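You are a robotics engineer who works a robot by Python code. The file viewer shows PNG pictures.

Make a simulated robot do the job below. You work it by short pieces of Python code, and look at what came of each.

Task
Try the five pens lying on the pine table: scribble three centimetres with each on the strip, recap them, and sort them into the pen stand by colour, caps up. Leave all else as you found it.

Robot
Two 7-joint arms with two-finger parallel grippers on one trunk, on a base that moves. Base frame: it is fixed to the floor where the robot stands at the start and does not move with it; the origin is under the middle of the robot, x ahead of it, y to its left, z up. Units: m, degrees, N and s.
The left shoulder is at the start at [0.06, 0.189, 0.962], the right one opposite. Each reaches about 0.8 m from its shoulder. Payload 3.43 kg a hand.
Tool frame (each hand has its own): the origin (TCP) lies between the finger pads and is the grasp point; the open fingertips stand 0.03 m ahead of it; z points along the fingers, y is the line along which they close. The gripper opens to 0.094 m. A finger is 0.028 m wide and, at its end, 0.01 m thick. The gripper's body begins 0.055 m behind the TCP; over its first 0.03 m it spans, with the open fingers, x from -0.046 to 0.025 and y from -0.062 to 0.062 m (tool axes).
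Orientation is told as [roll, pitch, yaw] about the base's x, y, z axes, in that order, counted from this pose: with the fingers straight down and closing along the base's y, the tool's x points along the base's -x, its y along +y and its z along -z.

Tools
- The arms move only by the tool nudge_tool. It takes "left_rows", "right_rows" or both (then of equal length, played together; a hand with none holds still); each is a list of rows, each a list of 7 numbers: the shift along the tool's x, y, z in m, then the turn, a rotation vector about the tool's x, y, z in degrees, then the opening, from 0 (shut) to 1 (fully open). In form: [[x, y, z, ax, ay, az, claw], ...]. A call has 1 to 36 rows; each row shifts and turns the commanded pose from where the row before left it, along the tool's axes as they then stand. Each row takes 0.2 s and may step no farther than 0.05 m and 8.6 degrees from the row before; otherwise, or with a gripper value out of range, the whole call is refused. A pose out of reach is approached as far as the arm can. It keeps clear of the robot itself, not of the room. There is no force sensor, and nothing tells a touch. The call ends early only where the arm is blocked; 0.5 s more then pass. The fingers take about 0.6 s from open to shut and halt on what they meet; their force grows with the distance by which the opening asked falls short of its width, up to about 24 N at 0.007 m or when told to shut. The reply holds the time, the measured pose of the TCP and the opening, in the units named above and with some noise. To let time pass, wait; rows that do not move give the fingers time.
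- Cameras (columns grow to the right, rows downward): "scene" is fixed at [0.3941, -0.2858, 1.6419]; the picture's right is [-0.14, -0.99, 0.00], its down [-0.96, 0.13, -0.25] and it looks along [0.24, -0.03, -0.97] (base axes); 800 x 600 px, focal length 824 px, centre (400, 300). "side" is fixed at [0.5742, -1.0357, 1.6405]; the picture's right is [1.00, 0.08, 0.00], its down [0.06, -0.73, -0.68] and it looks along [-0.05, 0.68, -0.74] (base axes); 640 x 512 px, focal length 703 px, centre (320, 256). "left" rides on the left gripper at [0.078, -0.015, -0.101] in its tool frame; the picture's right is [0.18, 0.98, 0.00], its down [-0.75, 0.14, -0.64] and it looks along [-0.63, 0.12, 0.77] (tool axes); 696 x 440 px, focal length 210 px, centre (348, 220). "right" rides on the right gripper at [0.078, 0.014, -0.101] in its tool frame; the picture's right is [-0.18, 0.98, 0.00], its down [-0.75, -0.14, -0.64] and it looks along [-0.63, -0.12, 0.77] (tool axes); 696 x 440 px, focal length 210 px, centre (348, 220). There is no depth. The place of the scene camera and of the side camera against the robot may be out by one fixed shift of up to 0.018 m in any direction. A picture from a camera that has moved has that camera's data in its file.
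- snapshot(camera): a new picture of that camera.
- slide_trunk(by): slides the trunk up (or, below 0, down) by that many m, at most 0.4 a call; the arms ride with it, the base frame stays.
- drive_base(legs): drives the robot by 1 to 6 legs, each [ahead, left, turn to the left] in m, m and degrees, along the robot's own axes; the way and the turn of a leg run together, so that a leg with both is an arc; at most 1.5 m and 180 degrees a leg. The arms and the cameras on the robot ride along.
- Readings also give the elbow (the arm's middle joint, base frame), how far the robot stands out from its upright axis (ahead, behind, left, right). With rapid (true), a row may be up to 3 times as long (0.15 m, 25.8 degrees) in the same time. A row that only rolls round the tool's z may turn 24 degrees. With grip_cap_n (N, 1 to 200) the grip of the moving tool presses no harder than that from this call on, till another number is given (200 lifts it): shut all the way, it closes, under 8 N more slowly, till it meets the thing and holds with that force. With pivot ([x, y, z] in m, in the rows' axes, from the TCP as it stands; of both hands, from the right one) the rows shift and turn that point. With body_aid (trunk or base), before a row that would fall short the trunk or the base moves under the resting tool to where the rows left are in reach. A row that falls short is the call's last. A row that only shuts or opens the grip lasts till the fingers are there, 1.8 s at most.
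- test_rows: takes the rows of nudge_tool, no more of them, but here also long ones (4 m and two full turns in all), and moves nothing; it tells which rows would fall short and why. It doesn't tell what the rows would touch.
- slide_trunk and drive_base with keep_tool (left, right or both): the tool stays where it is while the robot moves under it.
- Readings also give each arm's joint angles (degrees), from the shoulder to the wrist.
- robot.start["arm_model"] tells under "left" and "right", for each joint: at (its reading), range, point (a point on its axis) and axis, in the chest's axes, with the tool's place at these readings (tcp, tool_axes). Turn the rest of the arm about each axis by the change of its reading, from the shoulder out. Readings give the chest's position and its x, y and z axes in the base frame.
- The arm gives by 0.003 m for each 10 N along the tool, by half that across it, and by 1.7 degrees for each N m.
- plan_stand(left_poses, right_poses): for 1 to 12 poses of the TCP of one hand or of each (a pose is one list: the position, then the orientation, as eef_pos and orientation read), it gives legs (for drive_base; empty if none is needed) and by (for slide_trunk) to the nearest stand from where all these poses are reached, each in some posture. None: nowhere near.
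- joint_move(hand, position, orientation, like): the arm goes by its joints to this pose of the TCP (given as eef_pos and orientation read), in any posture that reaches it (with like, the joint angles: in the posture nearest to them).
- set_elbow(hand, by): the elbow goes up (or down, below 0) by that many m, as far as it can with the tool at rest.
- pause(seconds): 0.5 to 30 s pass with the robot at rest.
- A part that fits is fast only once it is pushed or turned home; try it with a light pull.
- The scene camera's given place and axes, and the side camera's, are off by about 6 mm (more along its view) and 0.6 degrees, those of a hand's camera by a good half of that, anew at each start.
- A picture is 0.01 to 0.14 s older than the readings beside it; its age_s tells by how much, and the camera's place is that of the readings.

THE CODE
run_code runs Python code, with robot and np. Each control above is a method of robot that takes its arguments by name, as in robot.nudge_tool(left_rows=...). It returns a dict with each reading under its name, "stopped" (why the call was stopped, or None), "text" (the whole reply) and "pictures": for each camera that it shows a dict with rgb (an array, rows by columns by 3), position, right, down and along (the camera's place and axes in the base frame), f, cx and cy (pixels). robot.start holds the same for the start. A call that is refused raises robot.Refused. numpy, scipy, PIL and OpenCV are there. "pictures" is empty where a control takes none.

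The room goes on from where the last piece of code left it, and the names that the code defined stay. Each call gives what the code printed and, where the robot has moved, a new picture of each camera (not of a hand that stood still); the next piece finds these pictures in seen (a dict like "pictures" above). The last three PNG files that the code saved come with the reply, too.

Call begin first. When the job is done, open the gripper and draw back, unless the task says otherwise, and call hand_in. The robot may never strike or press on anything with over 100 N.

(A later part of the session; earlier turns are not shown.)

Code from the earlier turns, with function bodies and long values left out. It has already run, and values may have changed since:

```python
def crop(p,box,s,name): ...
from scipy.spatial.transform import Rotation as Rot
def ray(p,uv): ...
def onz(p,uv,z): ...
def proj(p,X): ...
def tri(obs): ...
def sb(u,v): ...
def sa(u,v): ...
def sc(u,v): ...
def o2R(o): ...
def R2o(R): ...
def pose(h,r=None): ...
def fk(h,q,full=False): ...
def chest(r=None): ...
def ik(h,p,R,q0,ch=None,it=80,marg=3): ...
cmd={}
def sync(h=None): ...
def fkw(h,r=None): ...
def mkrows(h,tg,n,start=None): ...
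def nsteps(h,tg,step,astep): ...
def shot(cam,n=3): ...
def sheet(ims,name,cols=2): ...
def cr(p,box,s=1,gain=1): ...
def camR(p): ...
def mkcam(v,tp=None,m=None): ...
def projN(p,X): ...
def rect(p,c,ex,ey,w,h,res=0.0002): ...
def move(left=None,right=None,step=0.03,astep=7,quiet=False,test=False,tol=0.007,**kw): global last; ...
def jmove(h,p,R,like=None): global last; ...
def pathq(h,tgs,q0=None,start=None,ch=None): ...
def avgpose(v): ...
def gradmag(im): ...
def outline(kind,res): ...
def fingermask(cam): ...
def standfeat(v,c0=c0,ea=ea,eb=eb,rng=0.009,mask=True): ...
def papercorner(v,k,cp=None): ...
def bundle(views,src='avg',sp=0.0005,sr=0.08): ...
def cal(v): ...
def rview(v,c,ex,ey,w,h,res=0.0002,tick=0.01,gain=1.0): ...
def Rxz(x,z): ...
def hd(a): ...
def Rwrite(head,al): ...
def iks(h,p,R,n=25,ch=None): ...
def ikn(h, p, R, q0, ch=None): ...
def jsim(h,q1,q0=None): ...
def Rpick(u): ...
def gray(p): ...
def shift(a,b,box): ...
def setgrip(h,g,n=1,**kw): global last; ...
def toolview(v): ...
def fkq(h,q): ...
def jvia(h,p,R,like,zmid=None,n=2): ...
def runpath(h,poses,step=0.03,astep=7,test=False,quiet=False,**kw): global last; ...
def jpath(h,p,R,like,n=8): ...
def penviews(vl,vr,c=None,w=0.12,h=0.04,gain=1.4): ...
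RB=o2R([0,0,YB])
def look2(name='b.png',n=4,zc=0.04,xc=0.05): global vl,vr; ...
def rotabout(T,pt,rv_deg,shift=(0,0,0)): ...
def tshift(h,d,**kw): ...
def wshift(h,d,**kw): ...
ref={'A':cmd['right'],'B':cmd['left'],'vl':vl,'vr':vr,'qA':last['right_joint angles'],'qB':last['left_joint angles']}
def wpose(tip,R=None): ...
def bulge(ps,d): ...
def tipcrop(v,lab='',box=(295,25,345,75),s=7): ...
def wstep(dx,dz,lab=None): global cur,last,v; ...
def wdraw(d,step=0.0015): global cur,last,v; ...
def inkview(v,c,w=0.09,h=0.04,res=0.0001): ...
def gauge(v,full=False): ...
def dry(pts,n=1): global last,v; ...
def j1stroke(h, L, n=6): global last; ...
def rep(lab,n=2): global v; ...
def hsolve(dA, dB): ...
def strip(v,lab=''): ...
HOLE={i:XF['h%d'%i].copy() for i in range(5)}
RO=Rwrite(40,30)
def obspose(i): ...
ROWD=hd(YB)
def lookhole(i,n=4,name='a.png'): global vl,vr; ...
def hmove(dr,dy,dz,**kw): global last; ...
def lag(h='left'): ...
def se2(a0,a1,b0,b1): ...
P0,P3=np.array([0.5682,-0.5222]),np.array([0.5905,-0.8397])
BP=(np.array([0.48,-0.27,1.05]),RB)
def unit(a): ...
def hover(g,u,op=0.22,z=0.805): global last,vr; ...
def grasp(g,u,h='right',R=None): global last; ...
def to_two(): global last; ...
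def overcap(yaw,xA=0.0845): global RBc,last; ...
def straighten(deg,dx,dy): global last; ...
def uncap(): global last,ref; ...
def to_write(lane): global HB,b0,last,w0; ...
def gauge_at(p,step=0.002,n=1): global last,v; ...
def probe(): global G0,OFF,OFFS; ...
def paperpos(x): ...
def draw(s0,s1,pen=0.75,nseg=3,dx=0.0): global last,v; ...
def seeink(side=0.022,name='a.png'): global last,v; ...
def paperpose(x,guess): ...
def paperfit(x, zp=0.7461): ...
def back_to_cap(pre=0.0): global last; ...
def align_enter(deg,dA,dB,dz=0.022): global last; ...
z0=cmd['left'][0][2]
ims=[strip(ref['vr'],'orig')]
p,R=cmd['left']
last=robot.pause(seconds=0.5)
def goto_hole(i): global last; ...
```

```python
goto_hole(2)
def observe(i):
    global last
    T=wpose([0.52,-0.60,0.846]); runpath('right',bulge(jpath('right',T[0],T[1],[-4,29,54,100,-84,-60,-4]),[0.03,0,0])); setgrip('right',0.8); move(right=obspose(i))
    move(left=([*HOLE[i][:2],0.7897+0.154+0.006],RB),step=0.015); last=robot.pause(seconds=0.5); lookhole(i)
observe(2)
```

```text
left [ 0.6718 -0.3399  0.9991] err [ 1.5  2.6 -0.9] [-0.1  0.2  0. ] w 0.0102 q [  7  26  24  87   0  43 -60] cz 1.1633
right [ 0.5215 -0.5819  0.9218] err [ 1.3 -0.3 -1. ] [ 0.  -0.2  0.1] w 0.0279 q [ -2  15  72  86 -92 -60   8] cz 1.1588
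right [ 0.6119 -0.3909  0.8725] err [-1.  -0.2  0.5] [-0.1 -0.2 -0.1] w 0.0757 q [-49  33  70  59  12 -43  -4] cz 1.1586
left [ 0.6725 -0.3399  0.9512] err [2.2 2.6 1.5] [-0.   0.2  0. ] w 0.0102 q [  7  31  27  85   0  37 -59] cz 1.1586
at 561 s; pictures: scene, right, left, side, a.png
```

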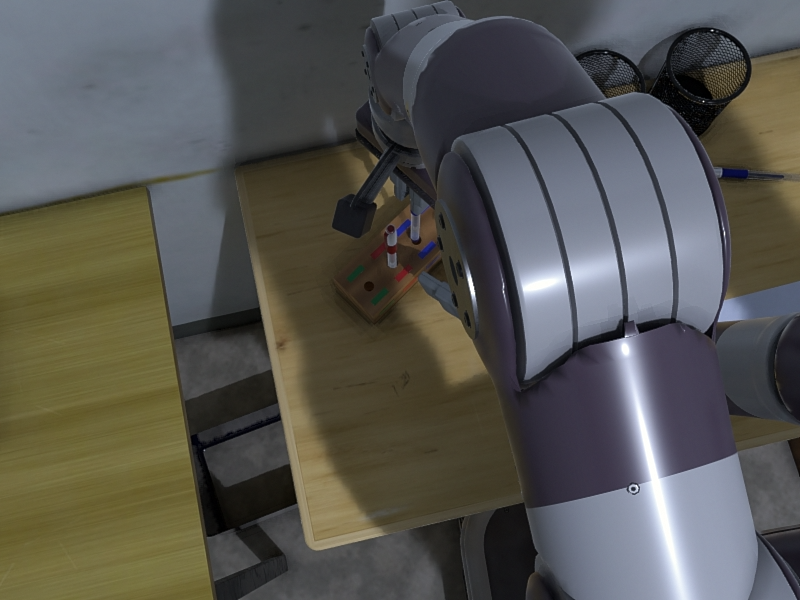

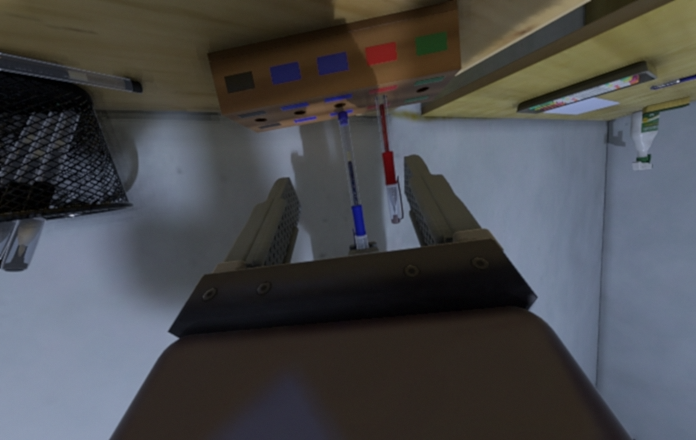

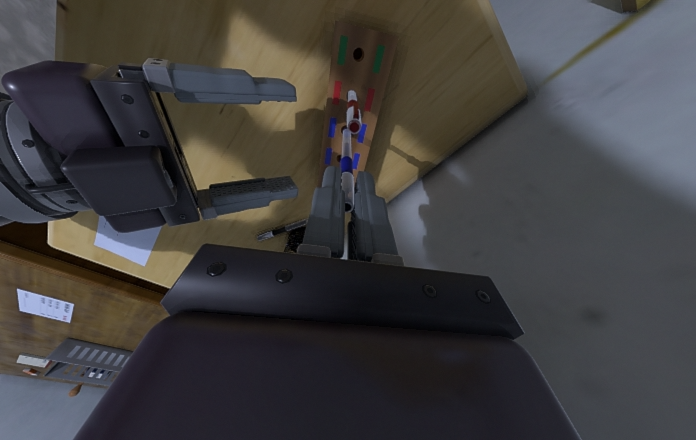

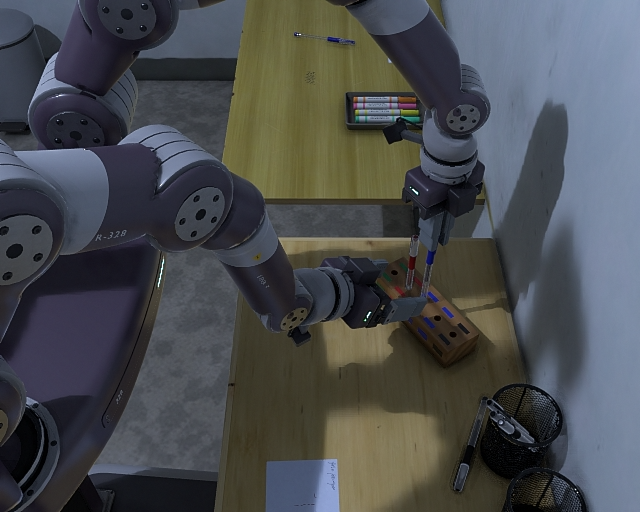

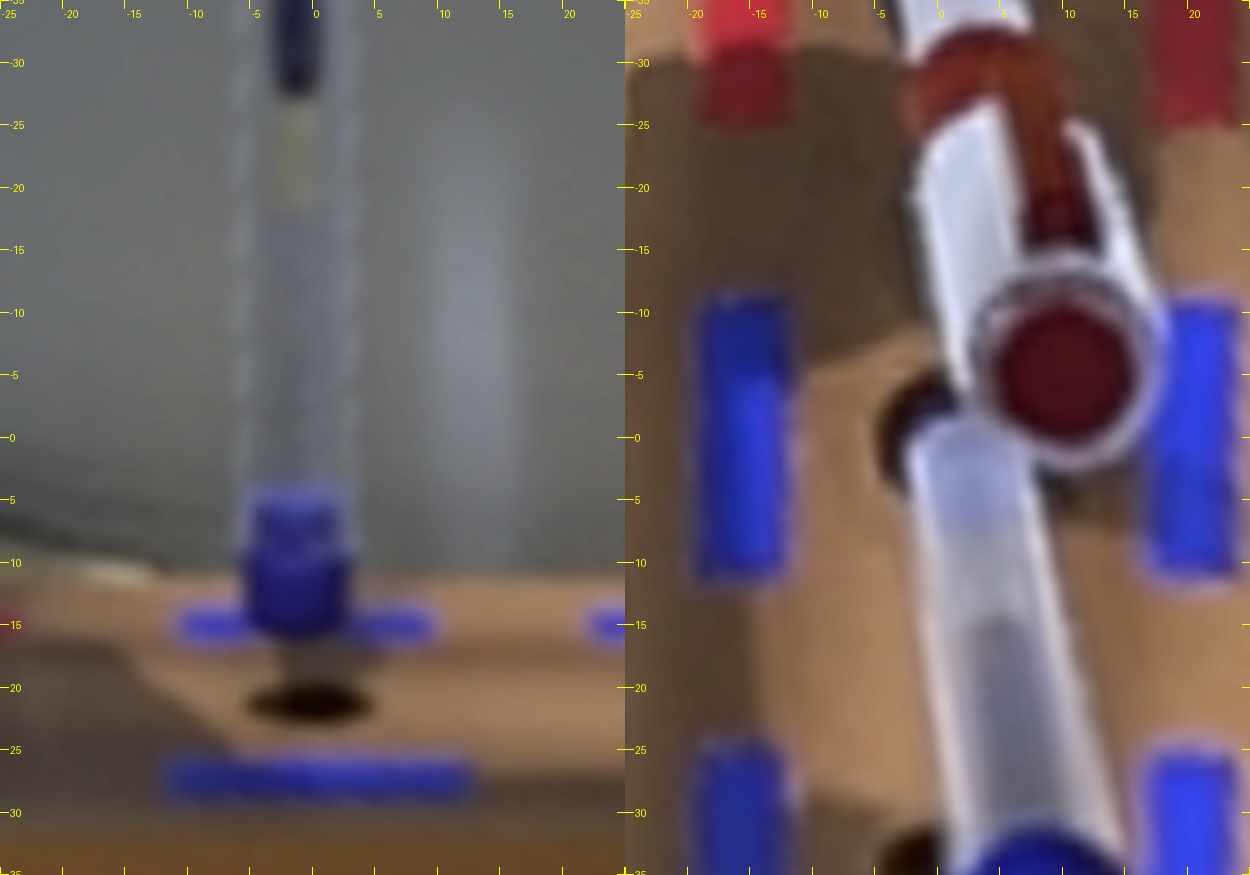

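```python
hmove(1.0,-1.8,-3.5); lookhole(2)
```

```text
B z 0.9462 fk err [-0.4  2.7  1.4] w 0.0102
at 562 s; pictures: scene, left, side, a.png
```

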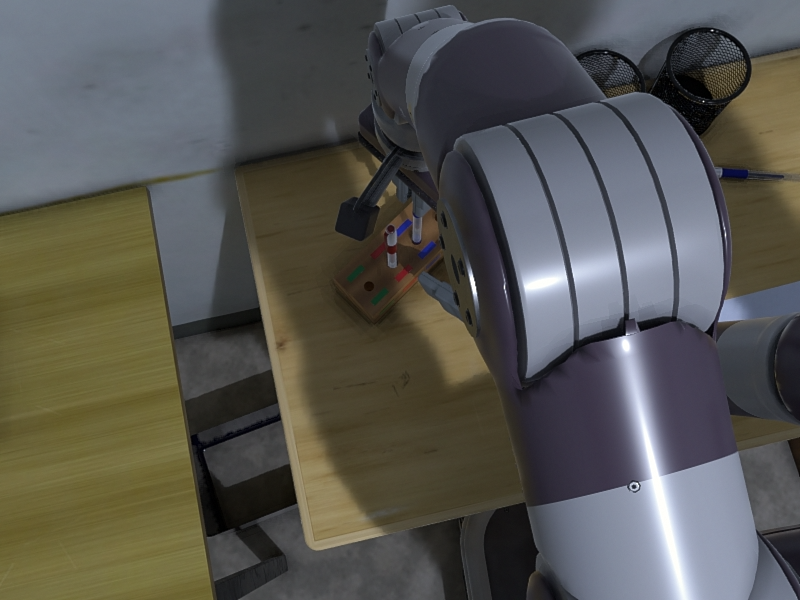

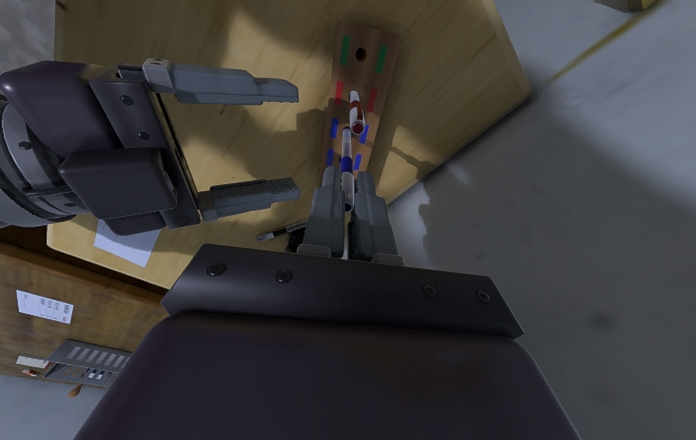

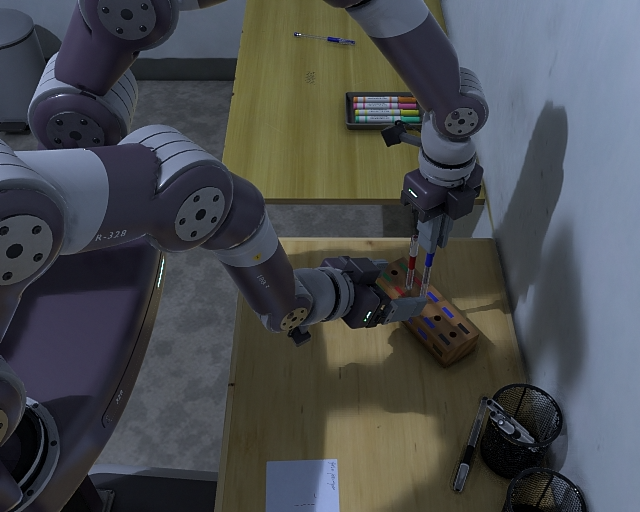

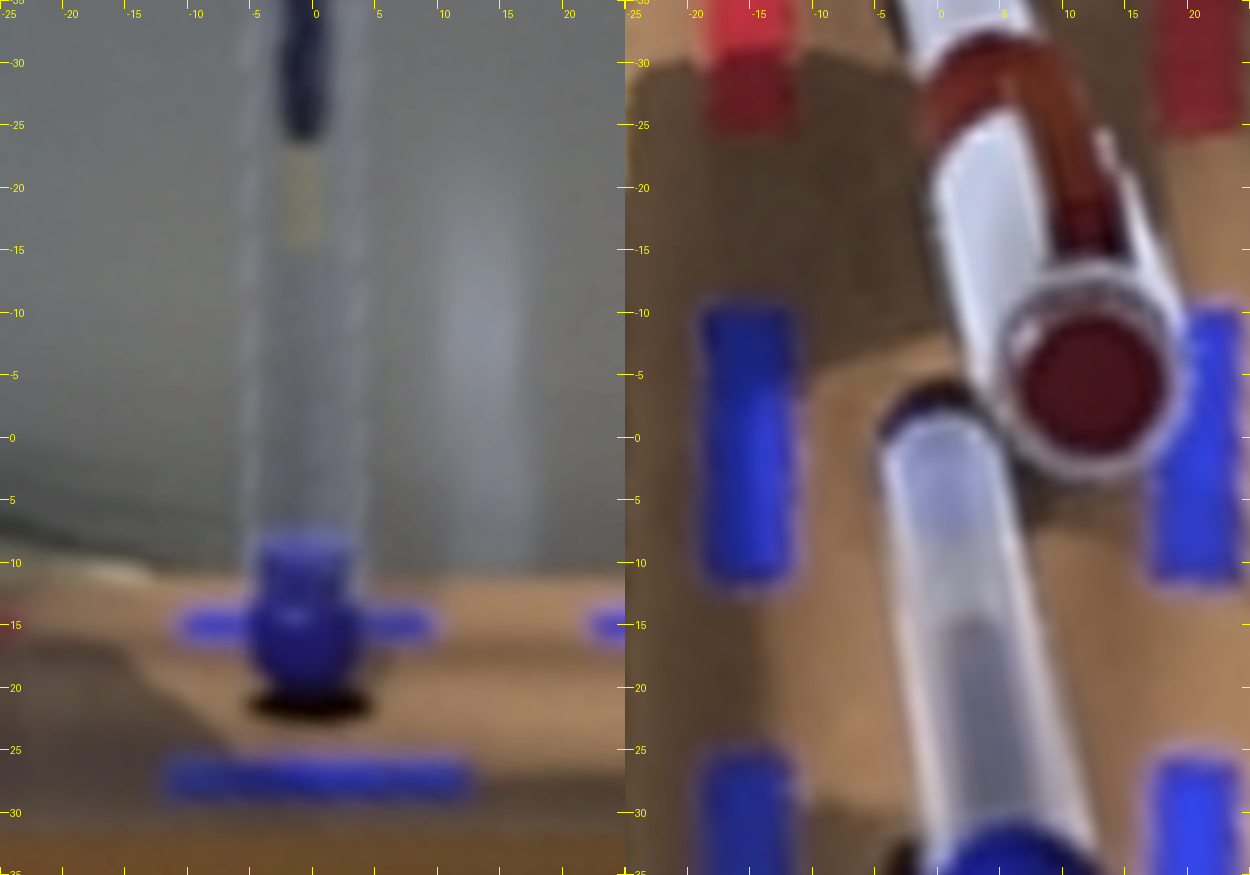

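```python
def sink(i,zmin=0.902):
    hmove(0,0,-3)
    while lag()<2.6 and cmd['left'][0][2]>zmin: hmove(0,0,-3)
    lookhole(i)
hmove(0.4,0,-1.0); sink(2)
```

```text
B z 0.9452 fk err [0.2 1.7 1.6] w 0.0102
B z 0.9422 fk err [-0.   1.6  1.4] w 0.0102
B z 0.9392 fk err [-0.5  1.1  1. ] w 0.0102
B z 0.9362 fk err [-0.4  1.1  0.5] w 0.0102
B z 0.9332 fk err [-0.1  1.2  1.8] w 0.0102
B z 0.9302 fk err [-0.8  1.1  1. ] w 0.0102
B z 0.9272 fk err [-0.7  0.6  1.9] w 0.0102
B z 0.9242 fk err [-0.8  1.3  1.4] w 0.0102
B z 0.9212 fk err [-0.1  1.3  1.5] w 0.0102
B z 0.9182 fk err [-0.8  1.1  1.4] w 0.0102
B z 0.9152 fk err [-0.6  1.1  1.5] w 0.0102
B z 0.9122 fk err [-0.   0.8  1.3] w 0.0102
B z 0.9092 fk err [-0.6  1.8  1.2] w 0.0102
B z 0.9062 fk err [-0.1  1.9  1.3] w 0.0102
B z 0.9032 fk err [-0.4  1.6  2. ] w 0.0102
B z 0.9002 fk err [0.4 1.6 5.4] w 0.0102
at 579 s; pictures: scene, left, side, a.png
```

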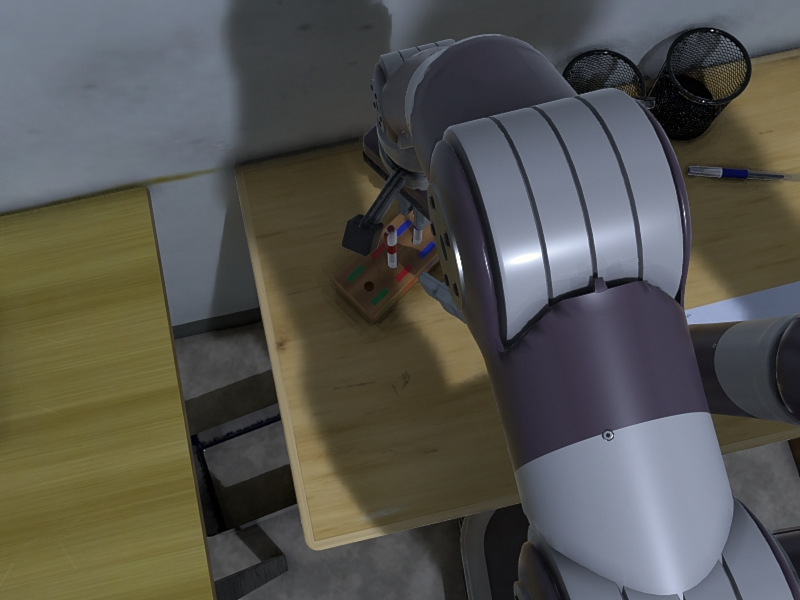

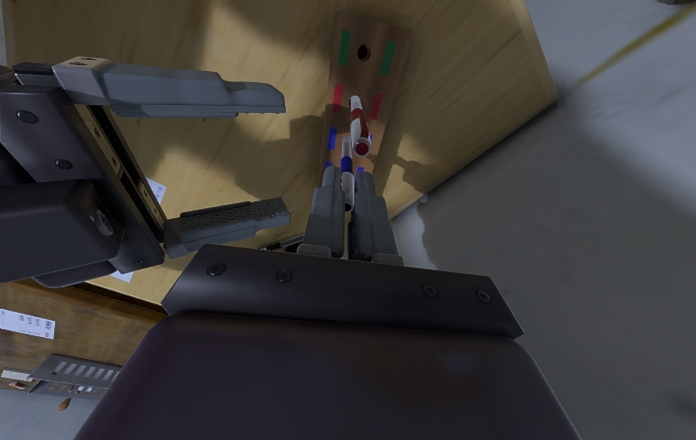

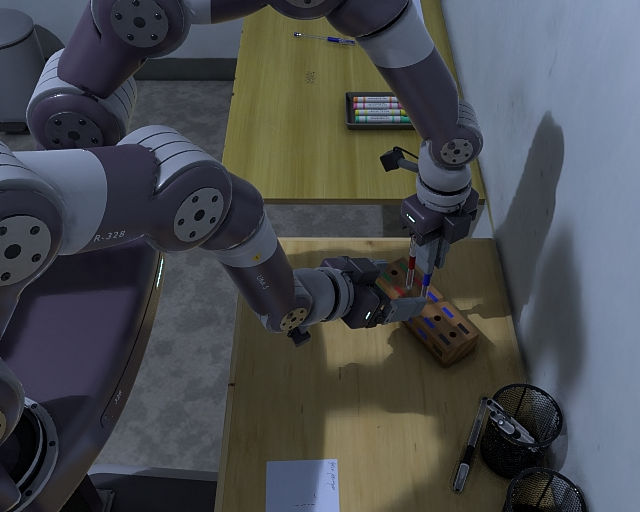

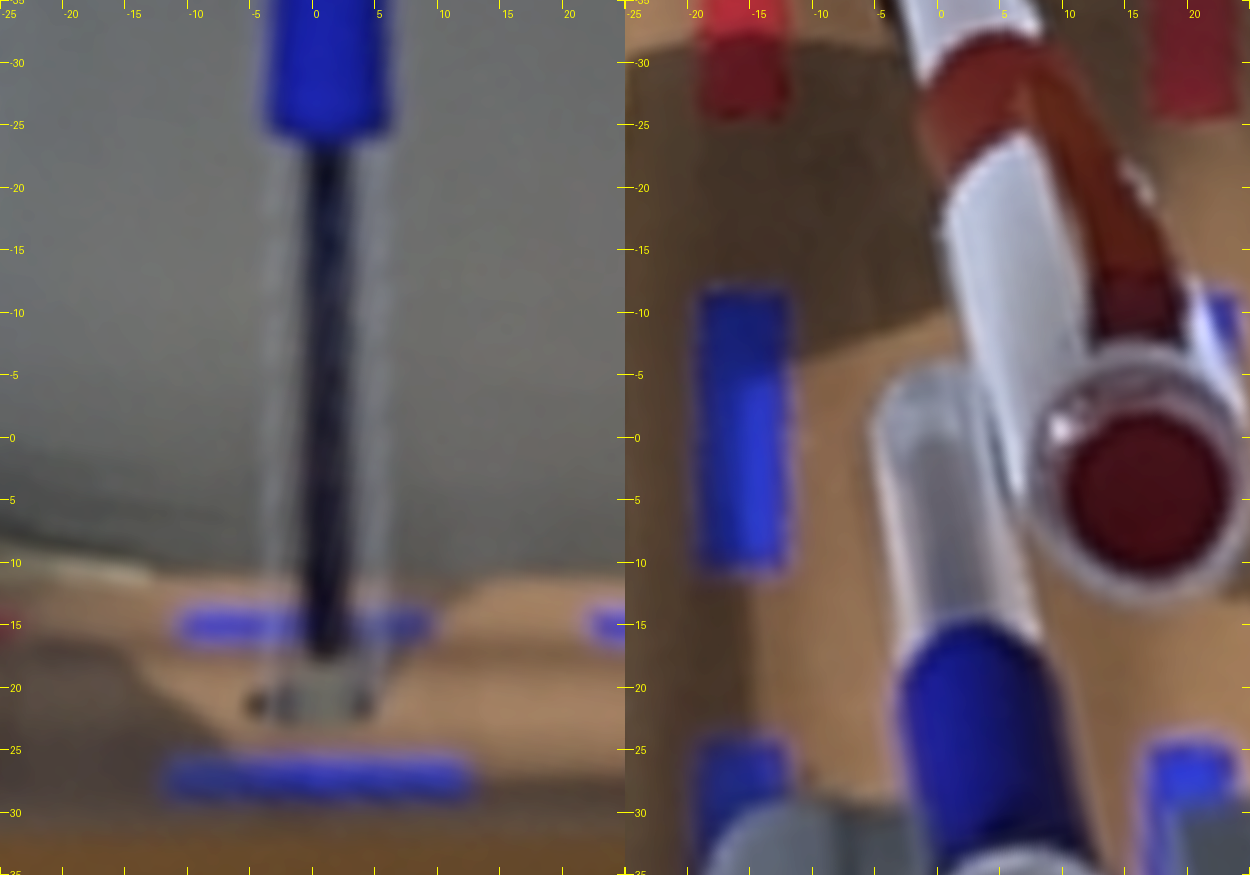

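```python
hmove(-0.5,0.3,4.0); print(setgrip('left',0.28)); last=robot.pause(seconds=0.5)
wshift('left',[0,0,0.07],step=0.01,quiet=True)
tshift('right',[0,0,-0.05],quiet=True); move(right=wpose([0.52,-0.62,0.86]))
jmove('right',np.array([0.52,-0.88,0.98]),o2R([0,0,-90]),[20,20,20,115,0,25,70])
move(right=([0.50,-0.97,1.02],o2R([0,0,-90])))
move(left=([0.58,-0.45,1.02],RB),quiet=True); move(left=([0.58,-0.66,0.93],o2R([0,0,0]),0.7)); last=robot.pause(seconds=0.5)
vl=shot('left',3); pp=paperfit(vl); print(pp)
rview(cal(vl),[0.55,-0.72,0.7461],[0,-1,0],[-1,0,0],0.5,0.25,0.0004,tick=0.05).save('a.png')
```

```text
B z 0.9042 fk err [0.6 2.3 2.2] w 0.0102
0.0257
right [ 0.5218 -0.6036  0.9372] err [ 1.6 -2.   0.4] [ 0.3 -0.   0.2] w 0.0757 q [  3  11  70  89 -98 -61  10] cz 1.1548
J right [ 0.5209 -0.8809  0.9797] err [ 0.9 -0.9 -0.3] [ 0.2 -0.1 -0.2] q [ 23   7  38 112   0  22  67] cz 1.1778 None
right [ 0.4992 -0.9693  1.0193] err [-0.8  0.7 -0.7] [ 0.2 -0.1 -0.1] w 0.0757 q [ 39   6  32 108   0  34  51] cz 1.1693
left [ 0.5806 -0.6593  0.9295] err [ 0.6  0.7 -0.5] [0.3 0.  0.2] w 0.0657 q [-39  30  36  78   0  36  40] cz 1.1623
[[ 0.5546 -0.5922]
 [ 0.4626 -0.6018]]
at 596 s; pictures: scene, right, left, side, a.png
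```

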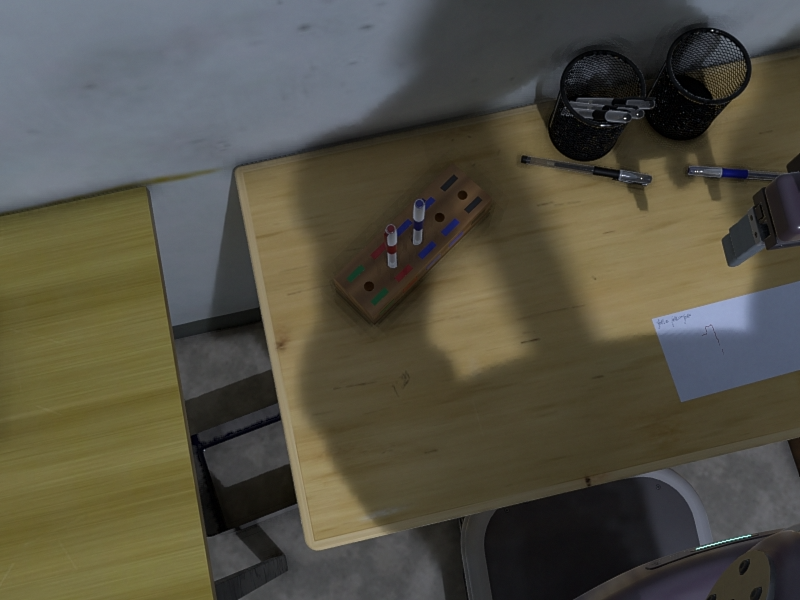

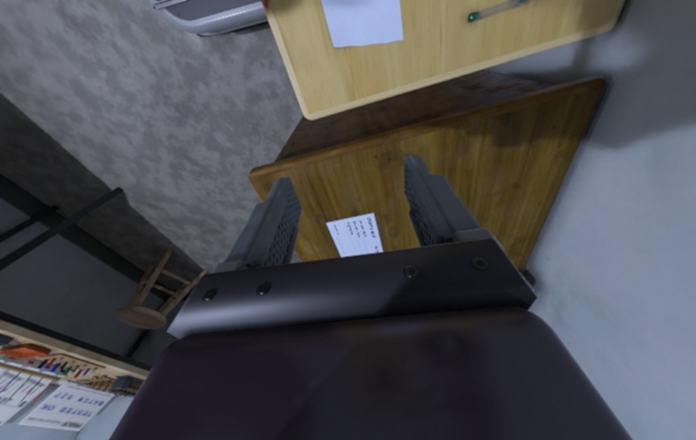

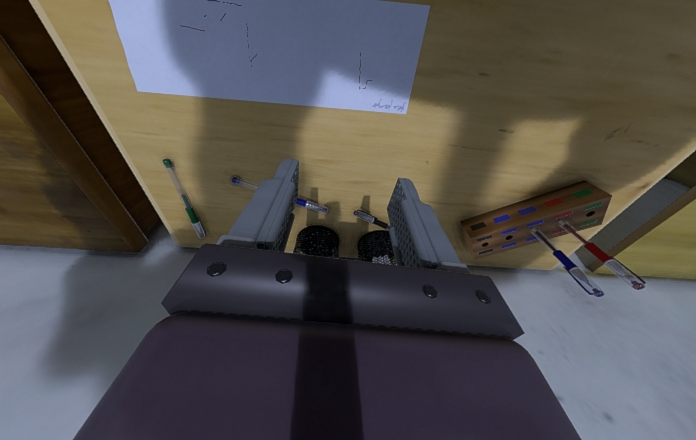

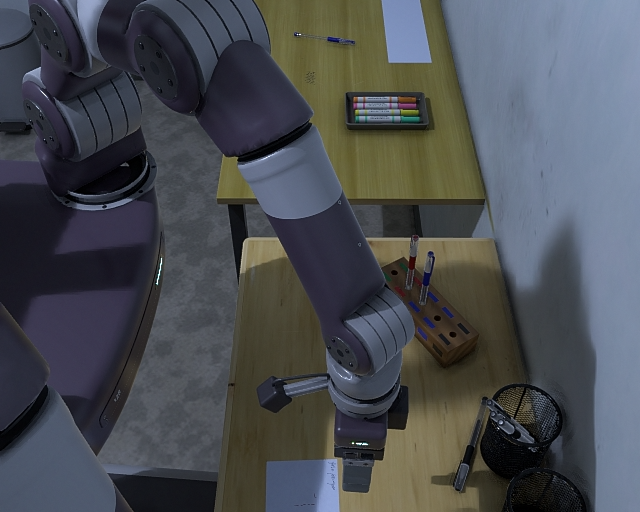

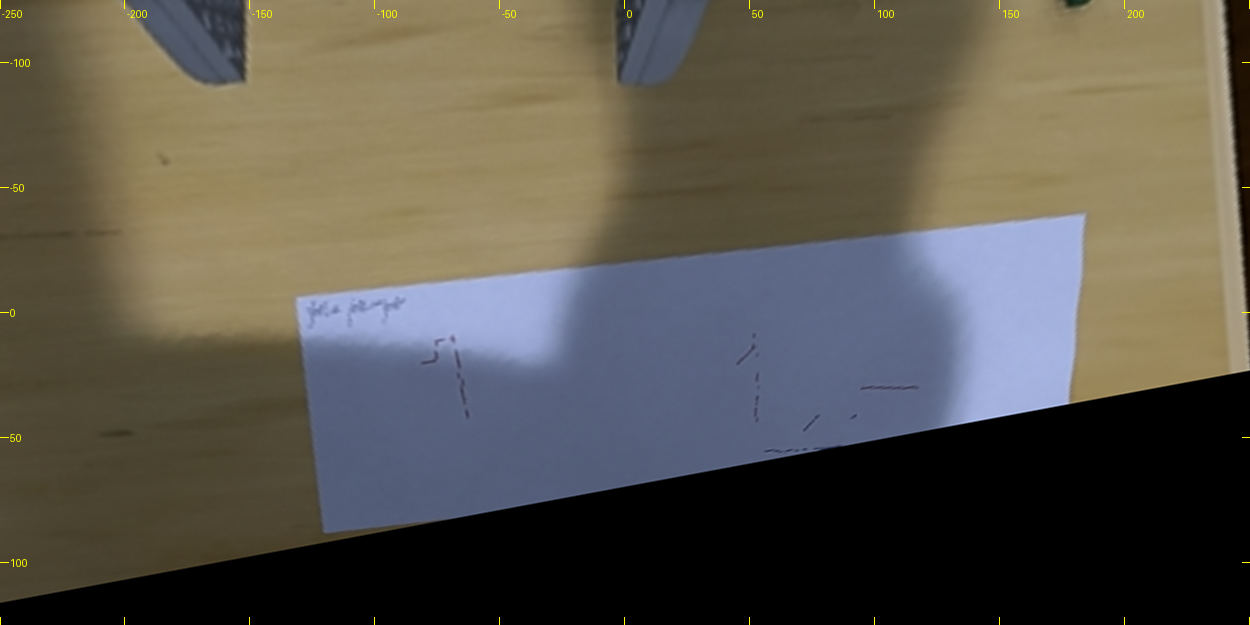

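```python
R0=o2R([0,0,0]); pc=np.array([0.525,-0.7515,0.0])
move(left=(pc+[0.04,-0.04,0.87],R0)); last=robot.pause(seconds=0.5); v=shot('left',4)
inkview(v,[0.51,-0.80,0.7461],w=0.09,h=0.11).save('a.png')
move(left=(pc+[0,0,0.80],R0),quiet=True); es=[]
for z in (0.786,0.782,0.779):
    move(left=(pc+[0,0,z],R0),step=0.01,quiet=True); last=robot.pause(seconds=0.5); es.append(lag())
l0=np.mean(es); print(es)
for z in np.arange(0.777,0.770,-0.001):
    move(left=(pc+[0,0,z],R0),quiet=True); last=robot.pause(seconds=0.5); print('%.3f %.1f'%(z,lag()-l0),end='; ')
    if lag()-l0>1.2: break
```

```text
left [ 0.5654 -0.7916  0.87  ] err [ 0.4 -0.1  0. ] [0.3 0.  0.1] w 0.0657 q [-52  56  26  54   0  45  52] cz 1.1623
[2.1895040331388893, 3.1350403692784745, 2.613629266763895]
0.777 -0.1; 0.776 -0.5; 0.775 -0.4; 0.774 0.6; 0.773 1.7;
at 607 s; pictures: scene, left, side, a.png
```

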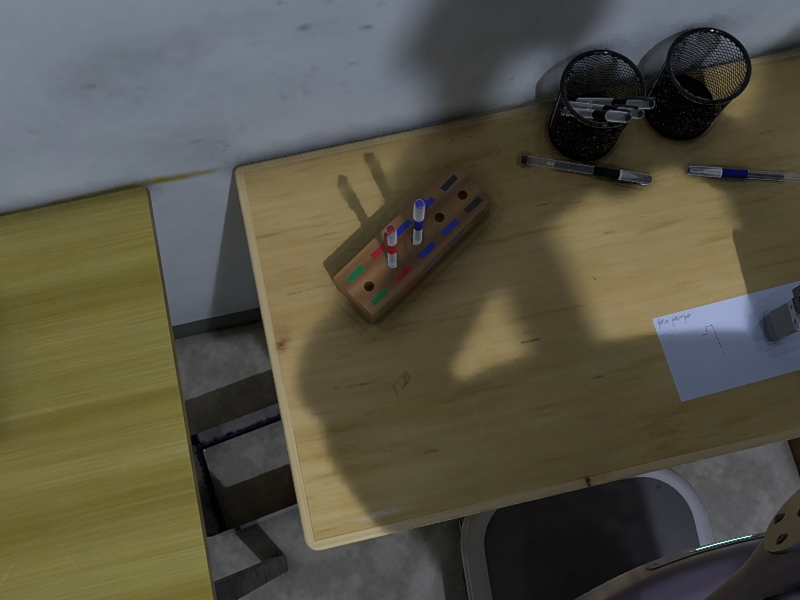

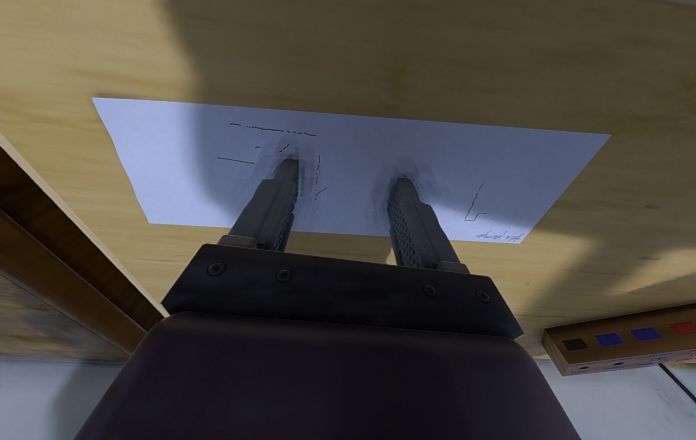

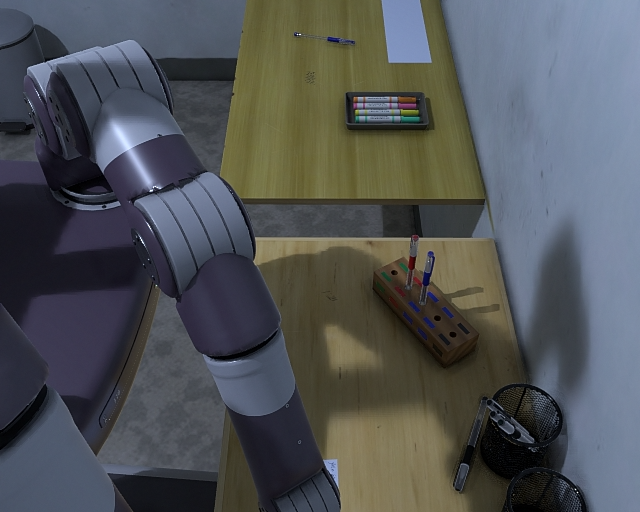

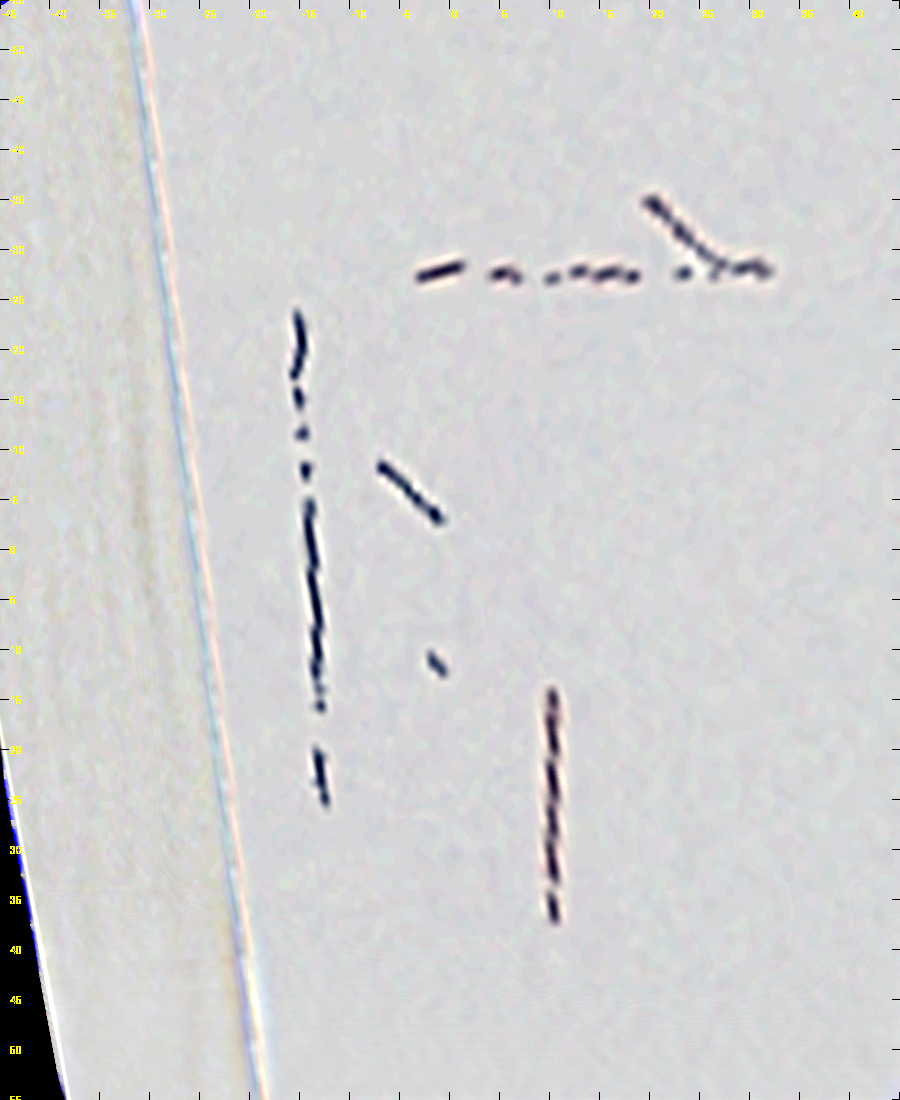

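```python
Q,t=se2([0.556,-0.590],[0.589,-0.906],P0,P3)
p,R=cmd['left']; tgt=Q@np.array([p[0],p[1],0])+t; tgt[2]=p[2]; print(tgt,np.degrees(Rot.from_matrix(Q).as_rotvec()))
move(left=(tgt,Q@R),step=0.003); last=robot.pause(seconds=0.5)
wshift('left',[0,0,0.02],step=0.005,quiet=True)
move(left=([0.57,-0.66,0.93],R0)); last=robot.pause(seconds=0.5)
vl=shot('left',3); pp=paperfit(vl); print(pp,P0,P3)
rview(cal(vl),[0.55,-0.72,0.7461],[0,-1,0],[-1,0,0],0.5,0.25,0.0004,tick=0.05).save('a.png')
```

```text
[ 0.5318 -0.6828  0.773 ] [ 0.      0.     -1.9442]
left [ 0.5326 -0.6841  0.7763] err [ 0.8 -1.3  3.3] [-0.  -0.1  0.1] w 0.0657 q [-46  51  41  68   0  20  44] cz 1.1632
left [ 0.5718 -0.659   0.9322] err [1.8 1.  2.2] [-0.1  0.4  0.1] w 0.0657 q [-40  29  37  80   1  35  39] cz 1.1621
[[ 0.5666 -0.5246]
 [ 0.4746 -0.5314]] [ 0.5682 -0.5222] [ 0.5905 -0.8397]
at 616 s; pictures: scene, left, side, a.png
```

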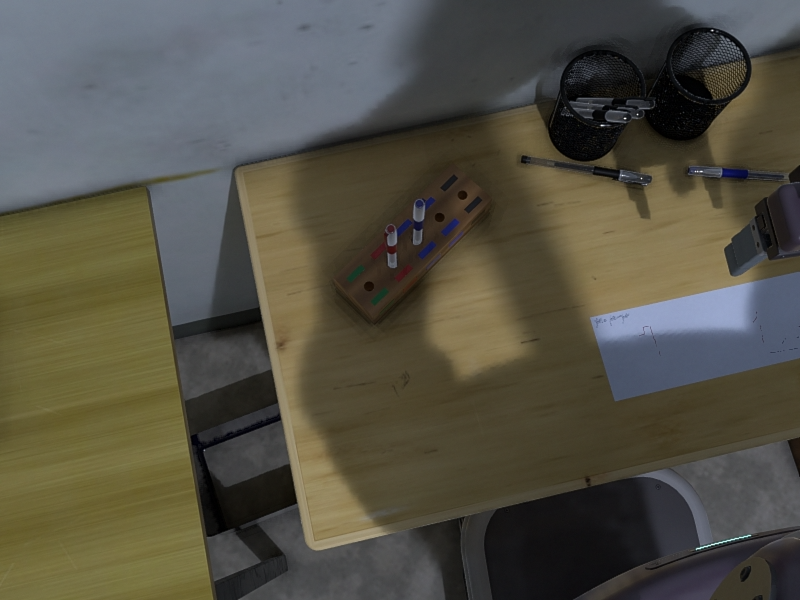

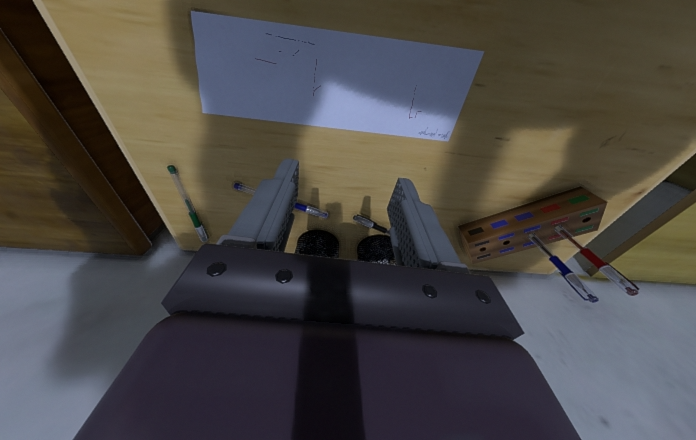

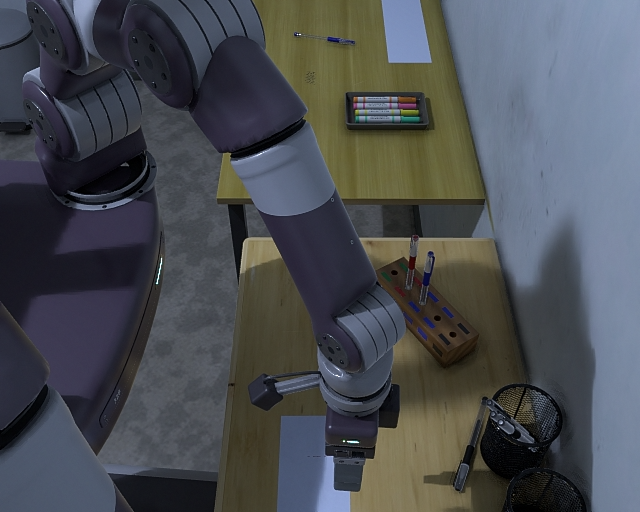

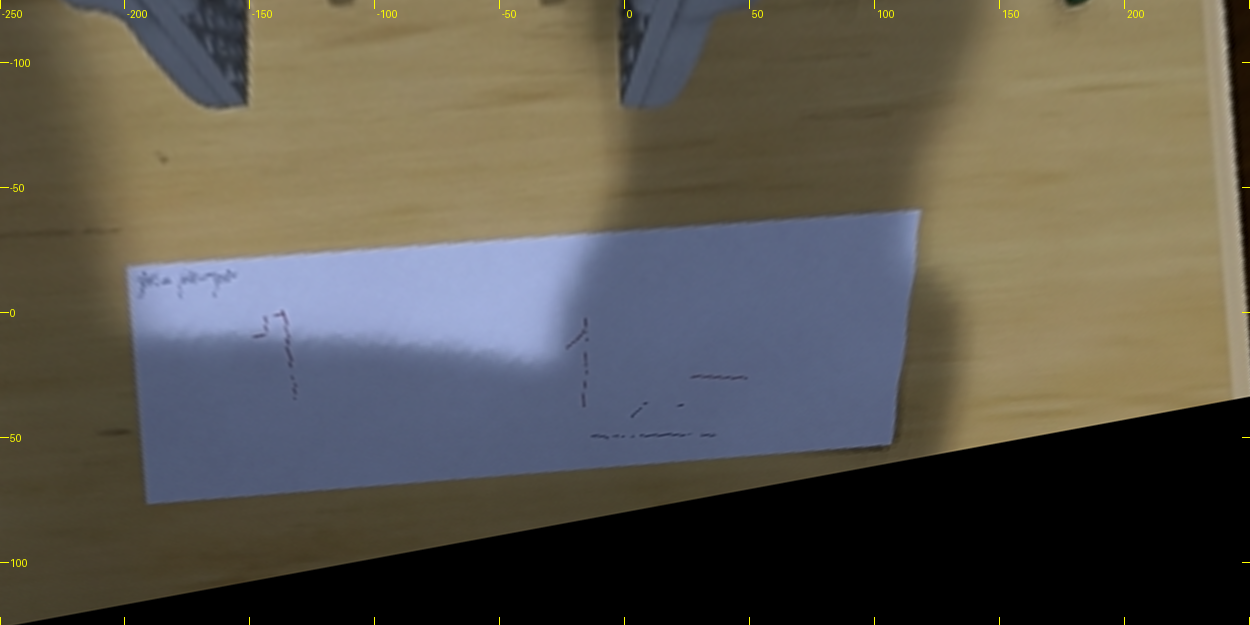

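```python
move(left=([0.55,-0.50,1.0],R0),quiet=True); move(left=([0.53,-0.44,0.98],RB,0.7),quiet=True)
g=np.array([0.6993,-0.7479]); u=unit(np.array([0.22,0.975,0]))
move(right=([0.60,-0.82,0.98],Rpick(u),0.22))
hover(g,u,z=0.82)
vl=shot('left',3); cr(vl,(150,60,450,260),4,1.3).save('b.png')
```

```text
right [ 0.5998 -0.8184  0.98  ] err [-0.2  1.6  0. ] [-0.1 -0.1  0.2] w 0.0207 q [  8  15  33 100   0  32  95] cz 1.1633
right [ 0.7007 -0.747   0.8997] err [ 1.4  0.9 -0.3] [-0.  -0.1  0.2] w 0.0207 q [ -3  41  28  75   0  35 105] cz 1.1633
right [ 0.7002 -0.7484  0.8198] err [ 0.9 -0.5 -0.2] [-0.  -0.1  0.2] w 0.0207 q [ -2  53  30  68   0  29 105] cz 1.1633
at 626 s; pictures: scene, right, left, side, a.png, b.png
```

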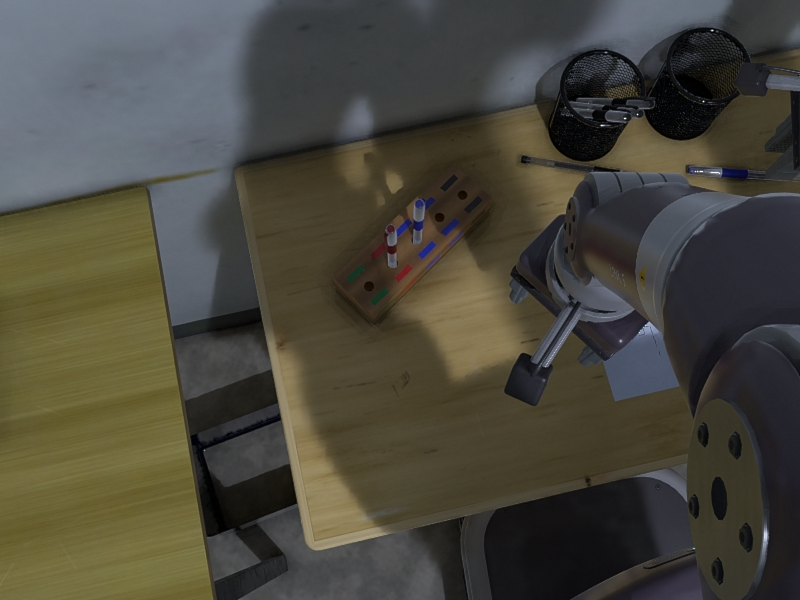

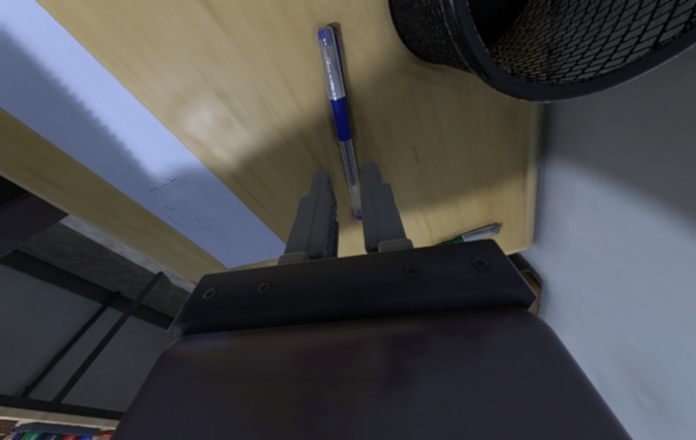

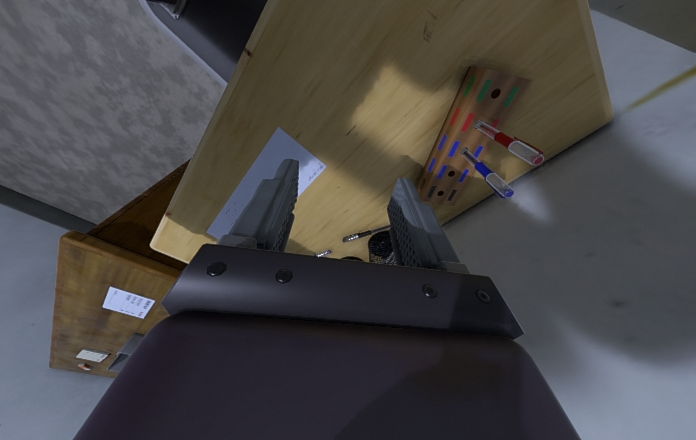

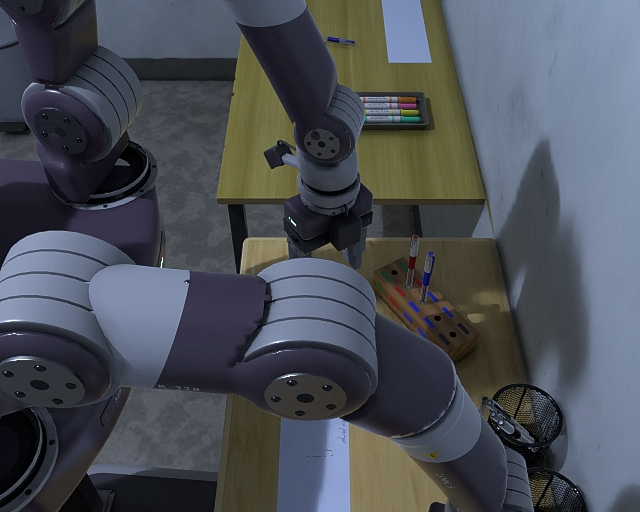

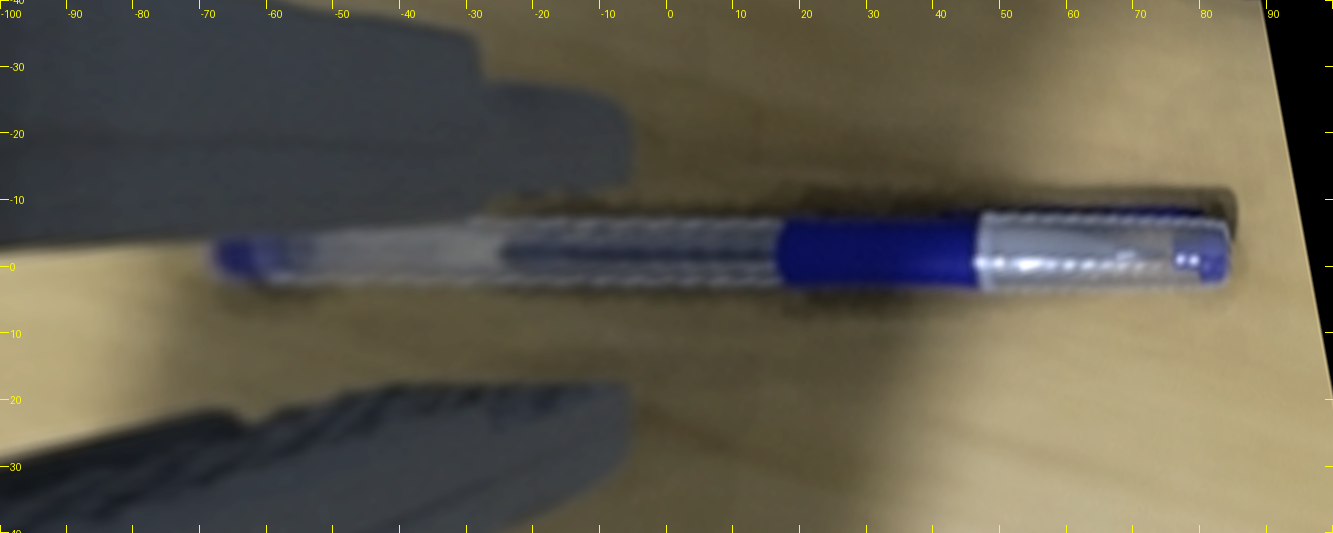

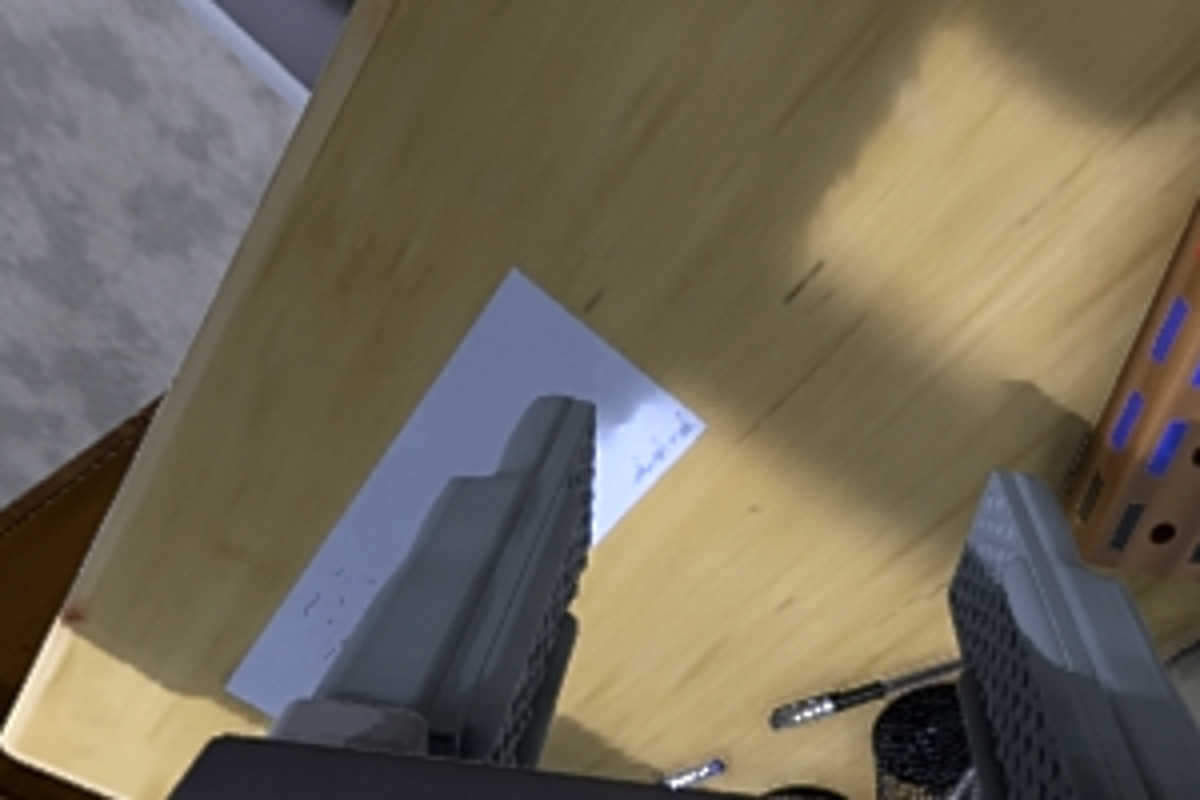

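```python
move(left=BP,quiet=True)
R=Rpick(u); g=g+0.0012*R[:2,1]-0.0005*u[:2]
move(right=([g[0],g[1],0.80],R),step=0.01,quiet=True)
grasp(g,u)
wshift('right',[-0.03,-0.01,0.04],step=0.015,quiet=True); last=robot.pause(seconds=0.5)
vr=shot('right',3); rview(toolview(vr),[0.02,0,0.0225],[1,0,0],[0,-1,0],0.18,0.04,0.00015,gain=1.3).save('a.png')
```

```text
z offset [ 1.1 -0.5 -1. ]
right [ 0.7004 -0.7482  0.7745] err [ 0.   0.5 -0.6] [-0.  -0.1  0.2] w 0.0206 q [ -2  60  29  64   0  27 105] cz 1.1606
width 0.0077
at 637 s; pictures: scene, right, left, side, a.png
```

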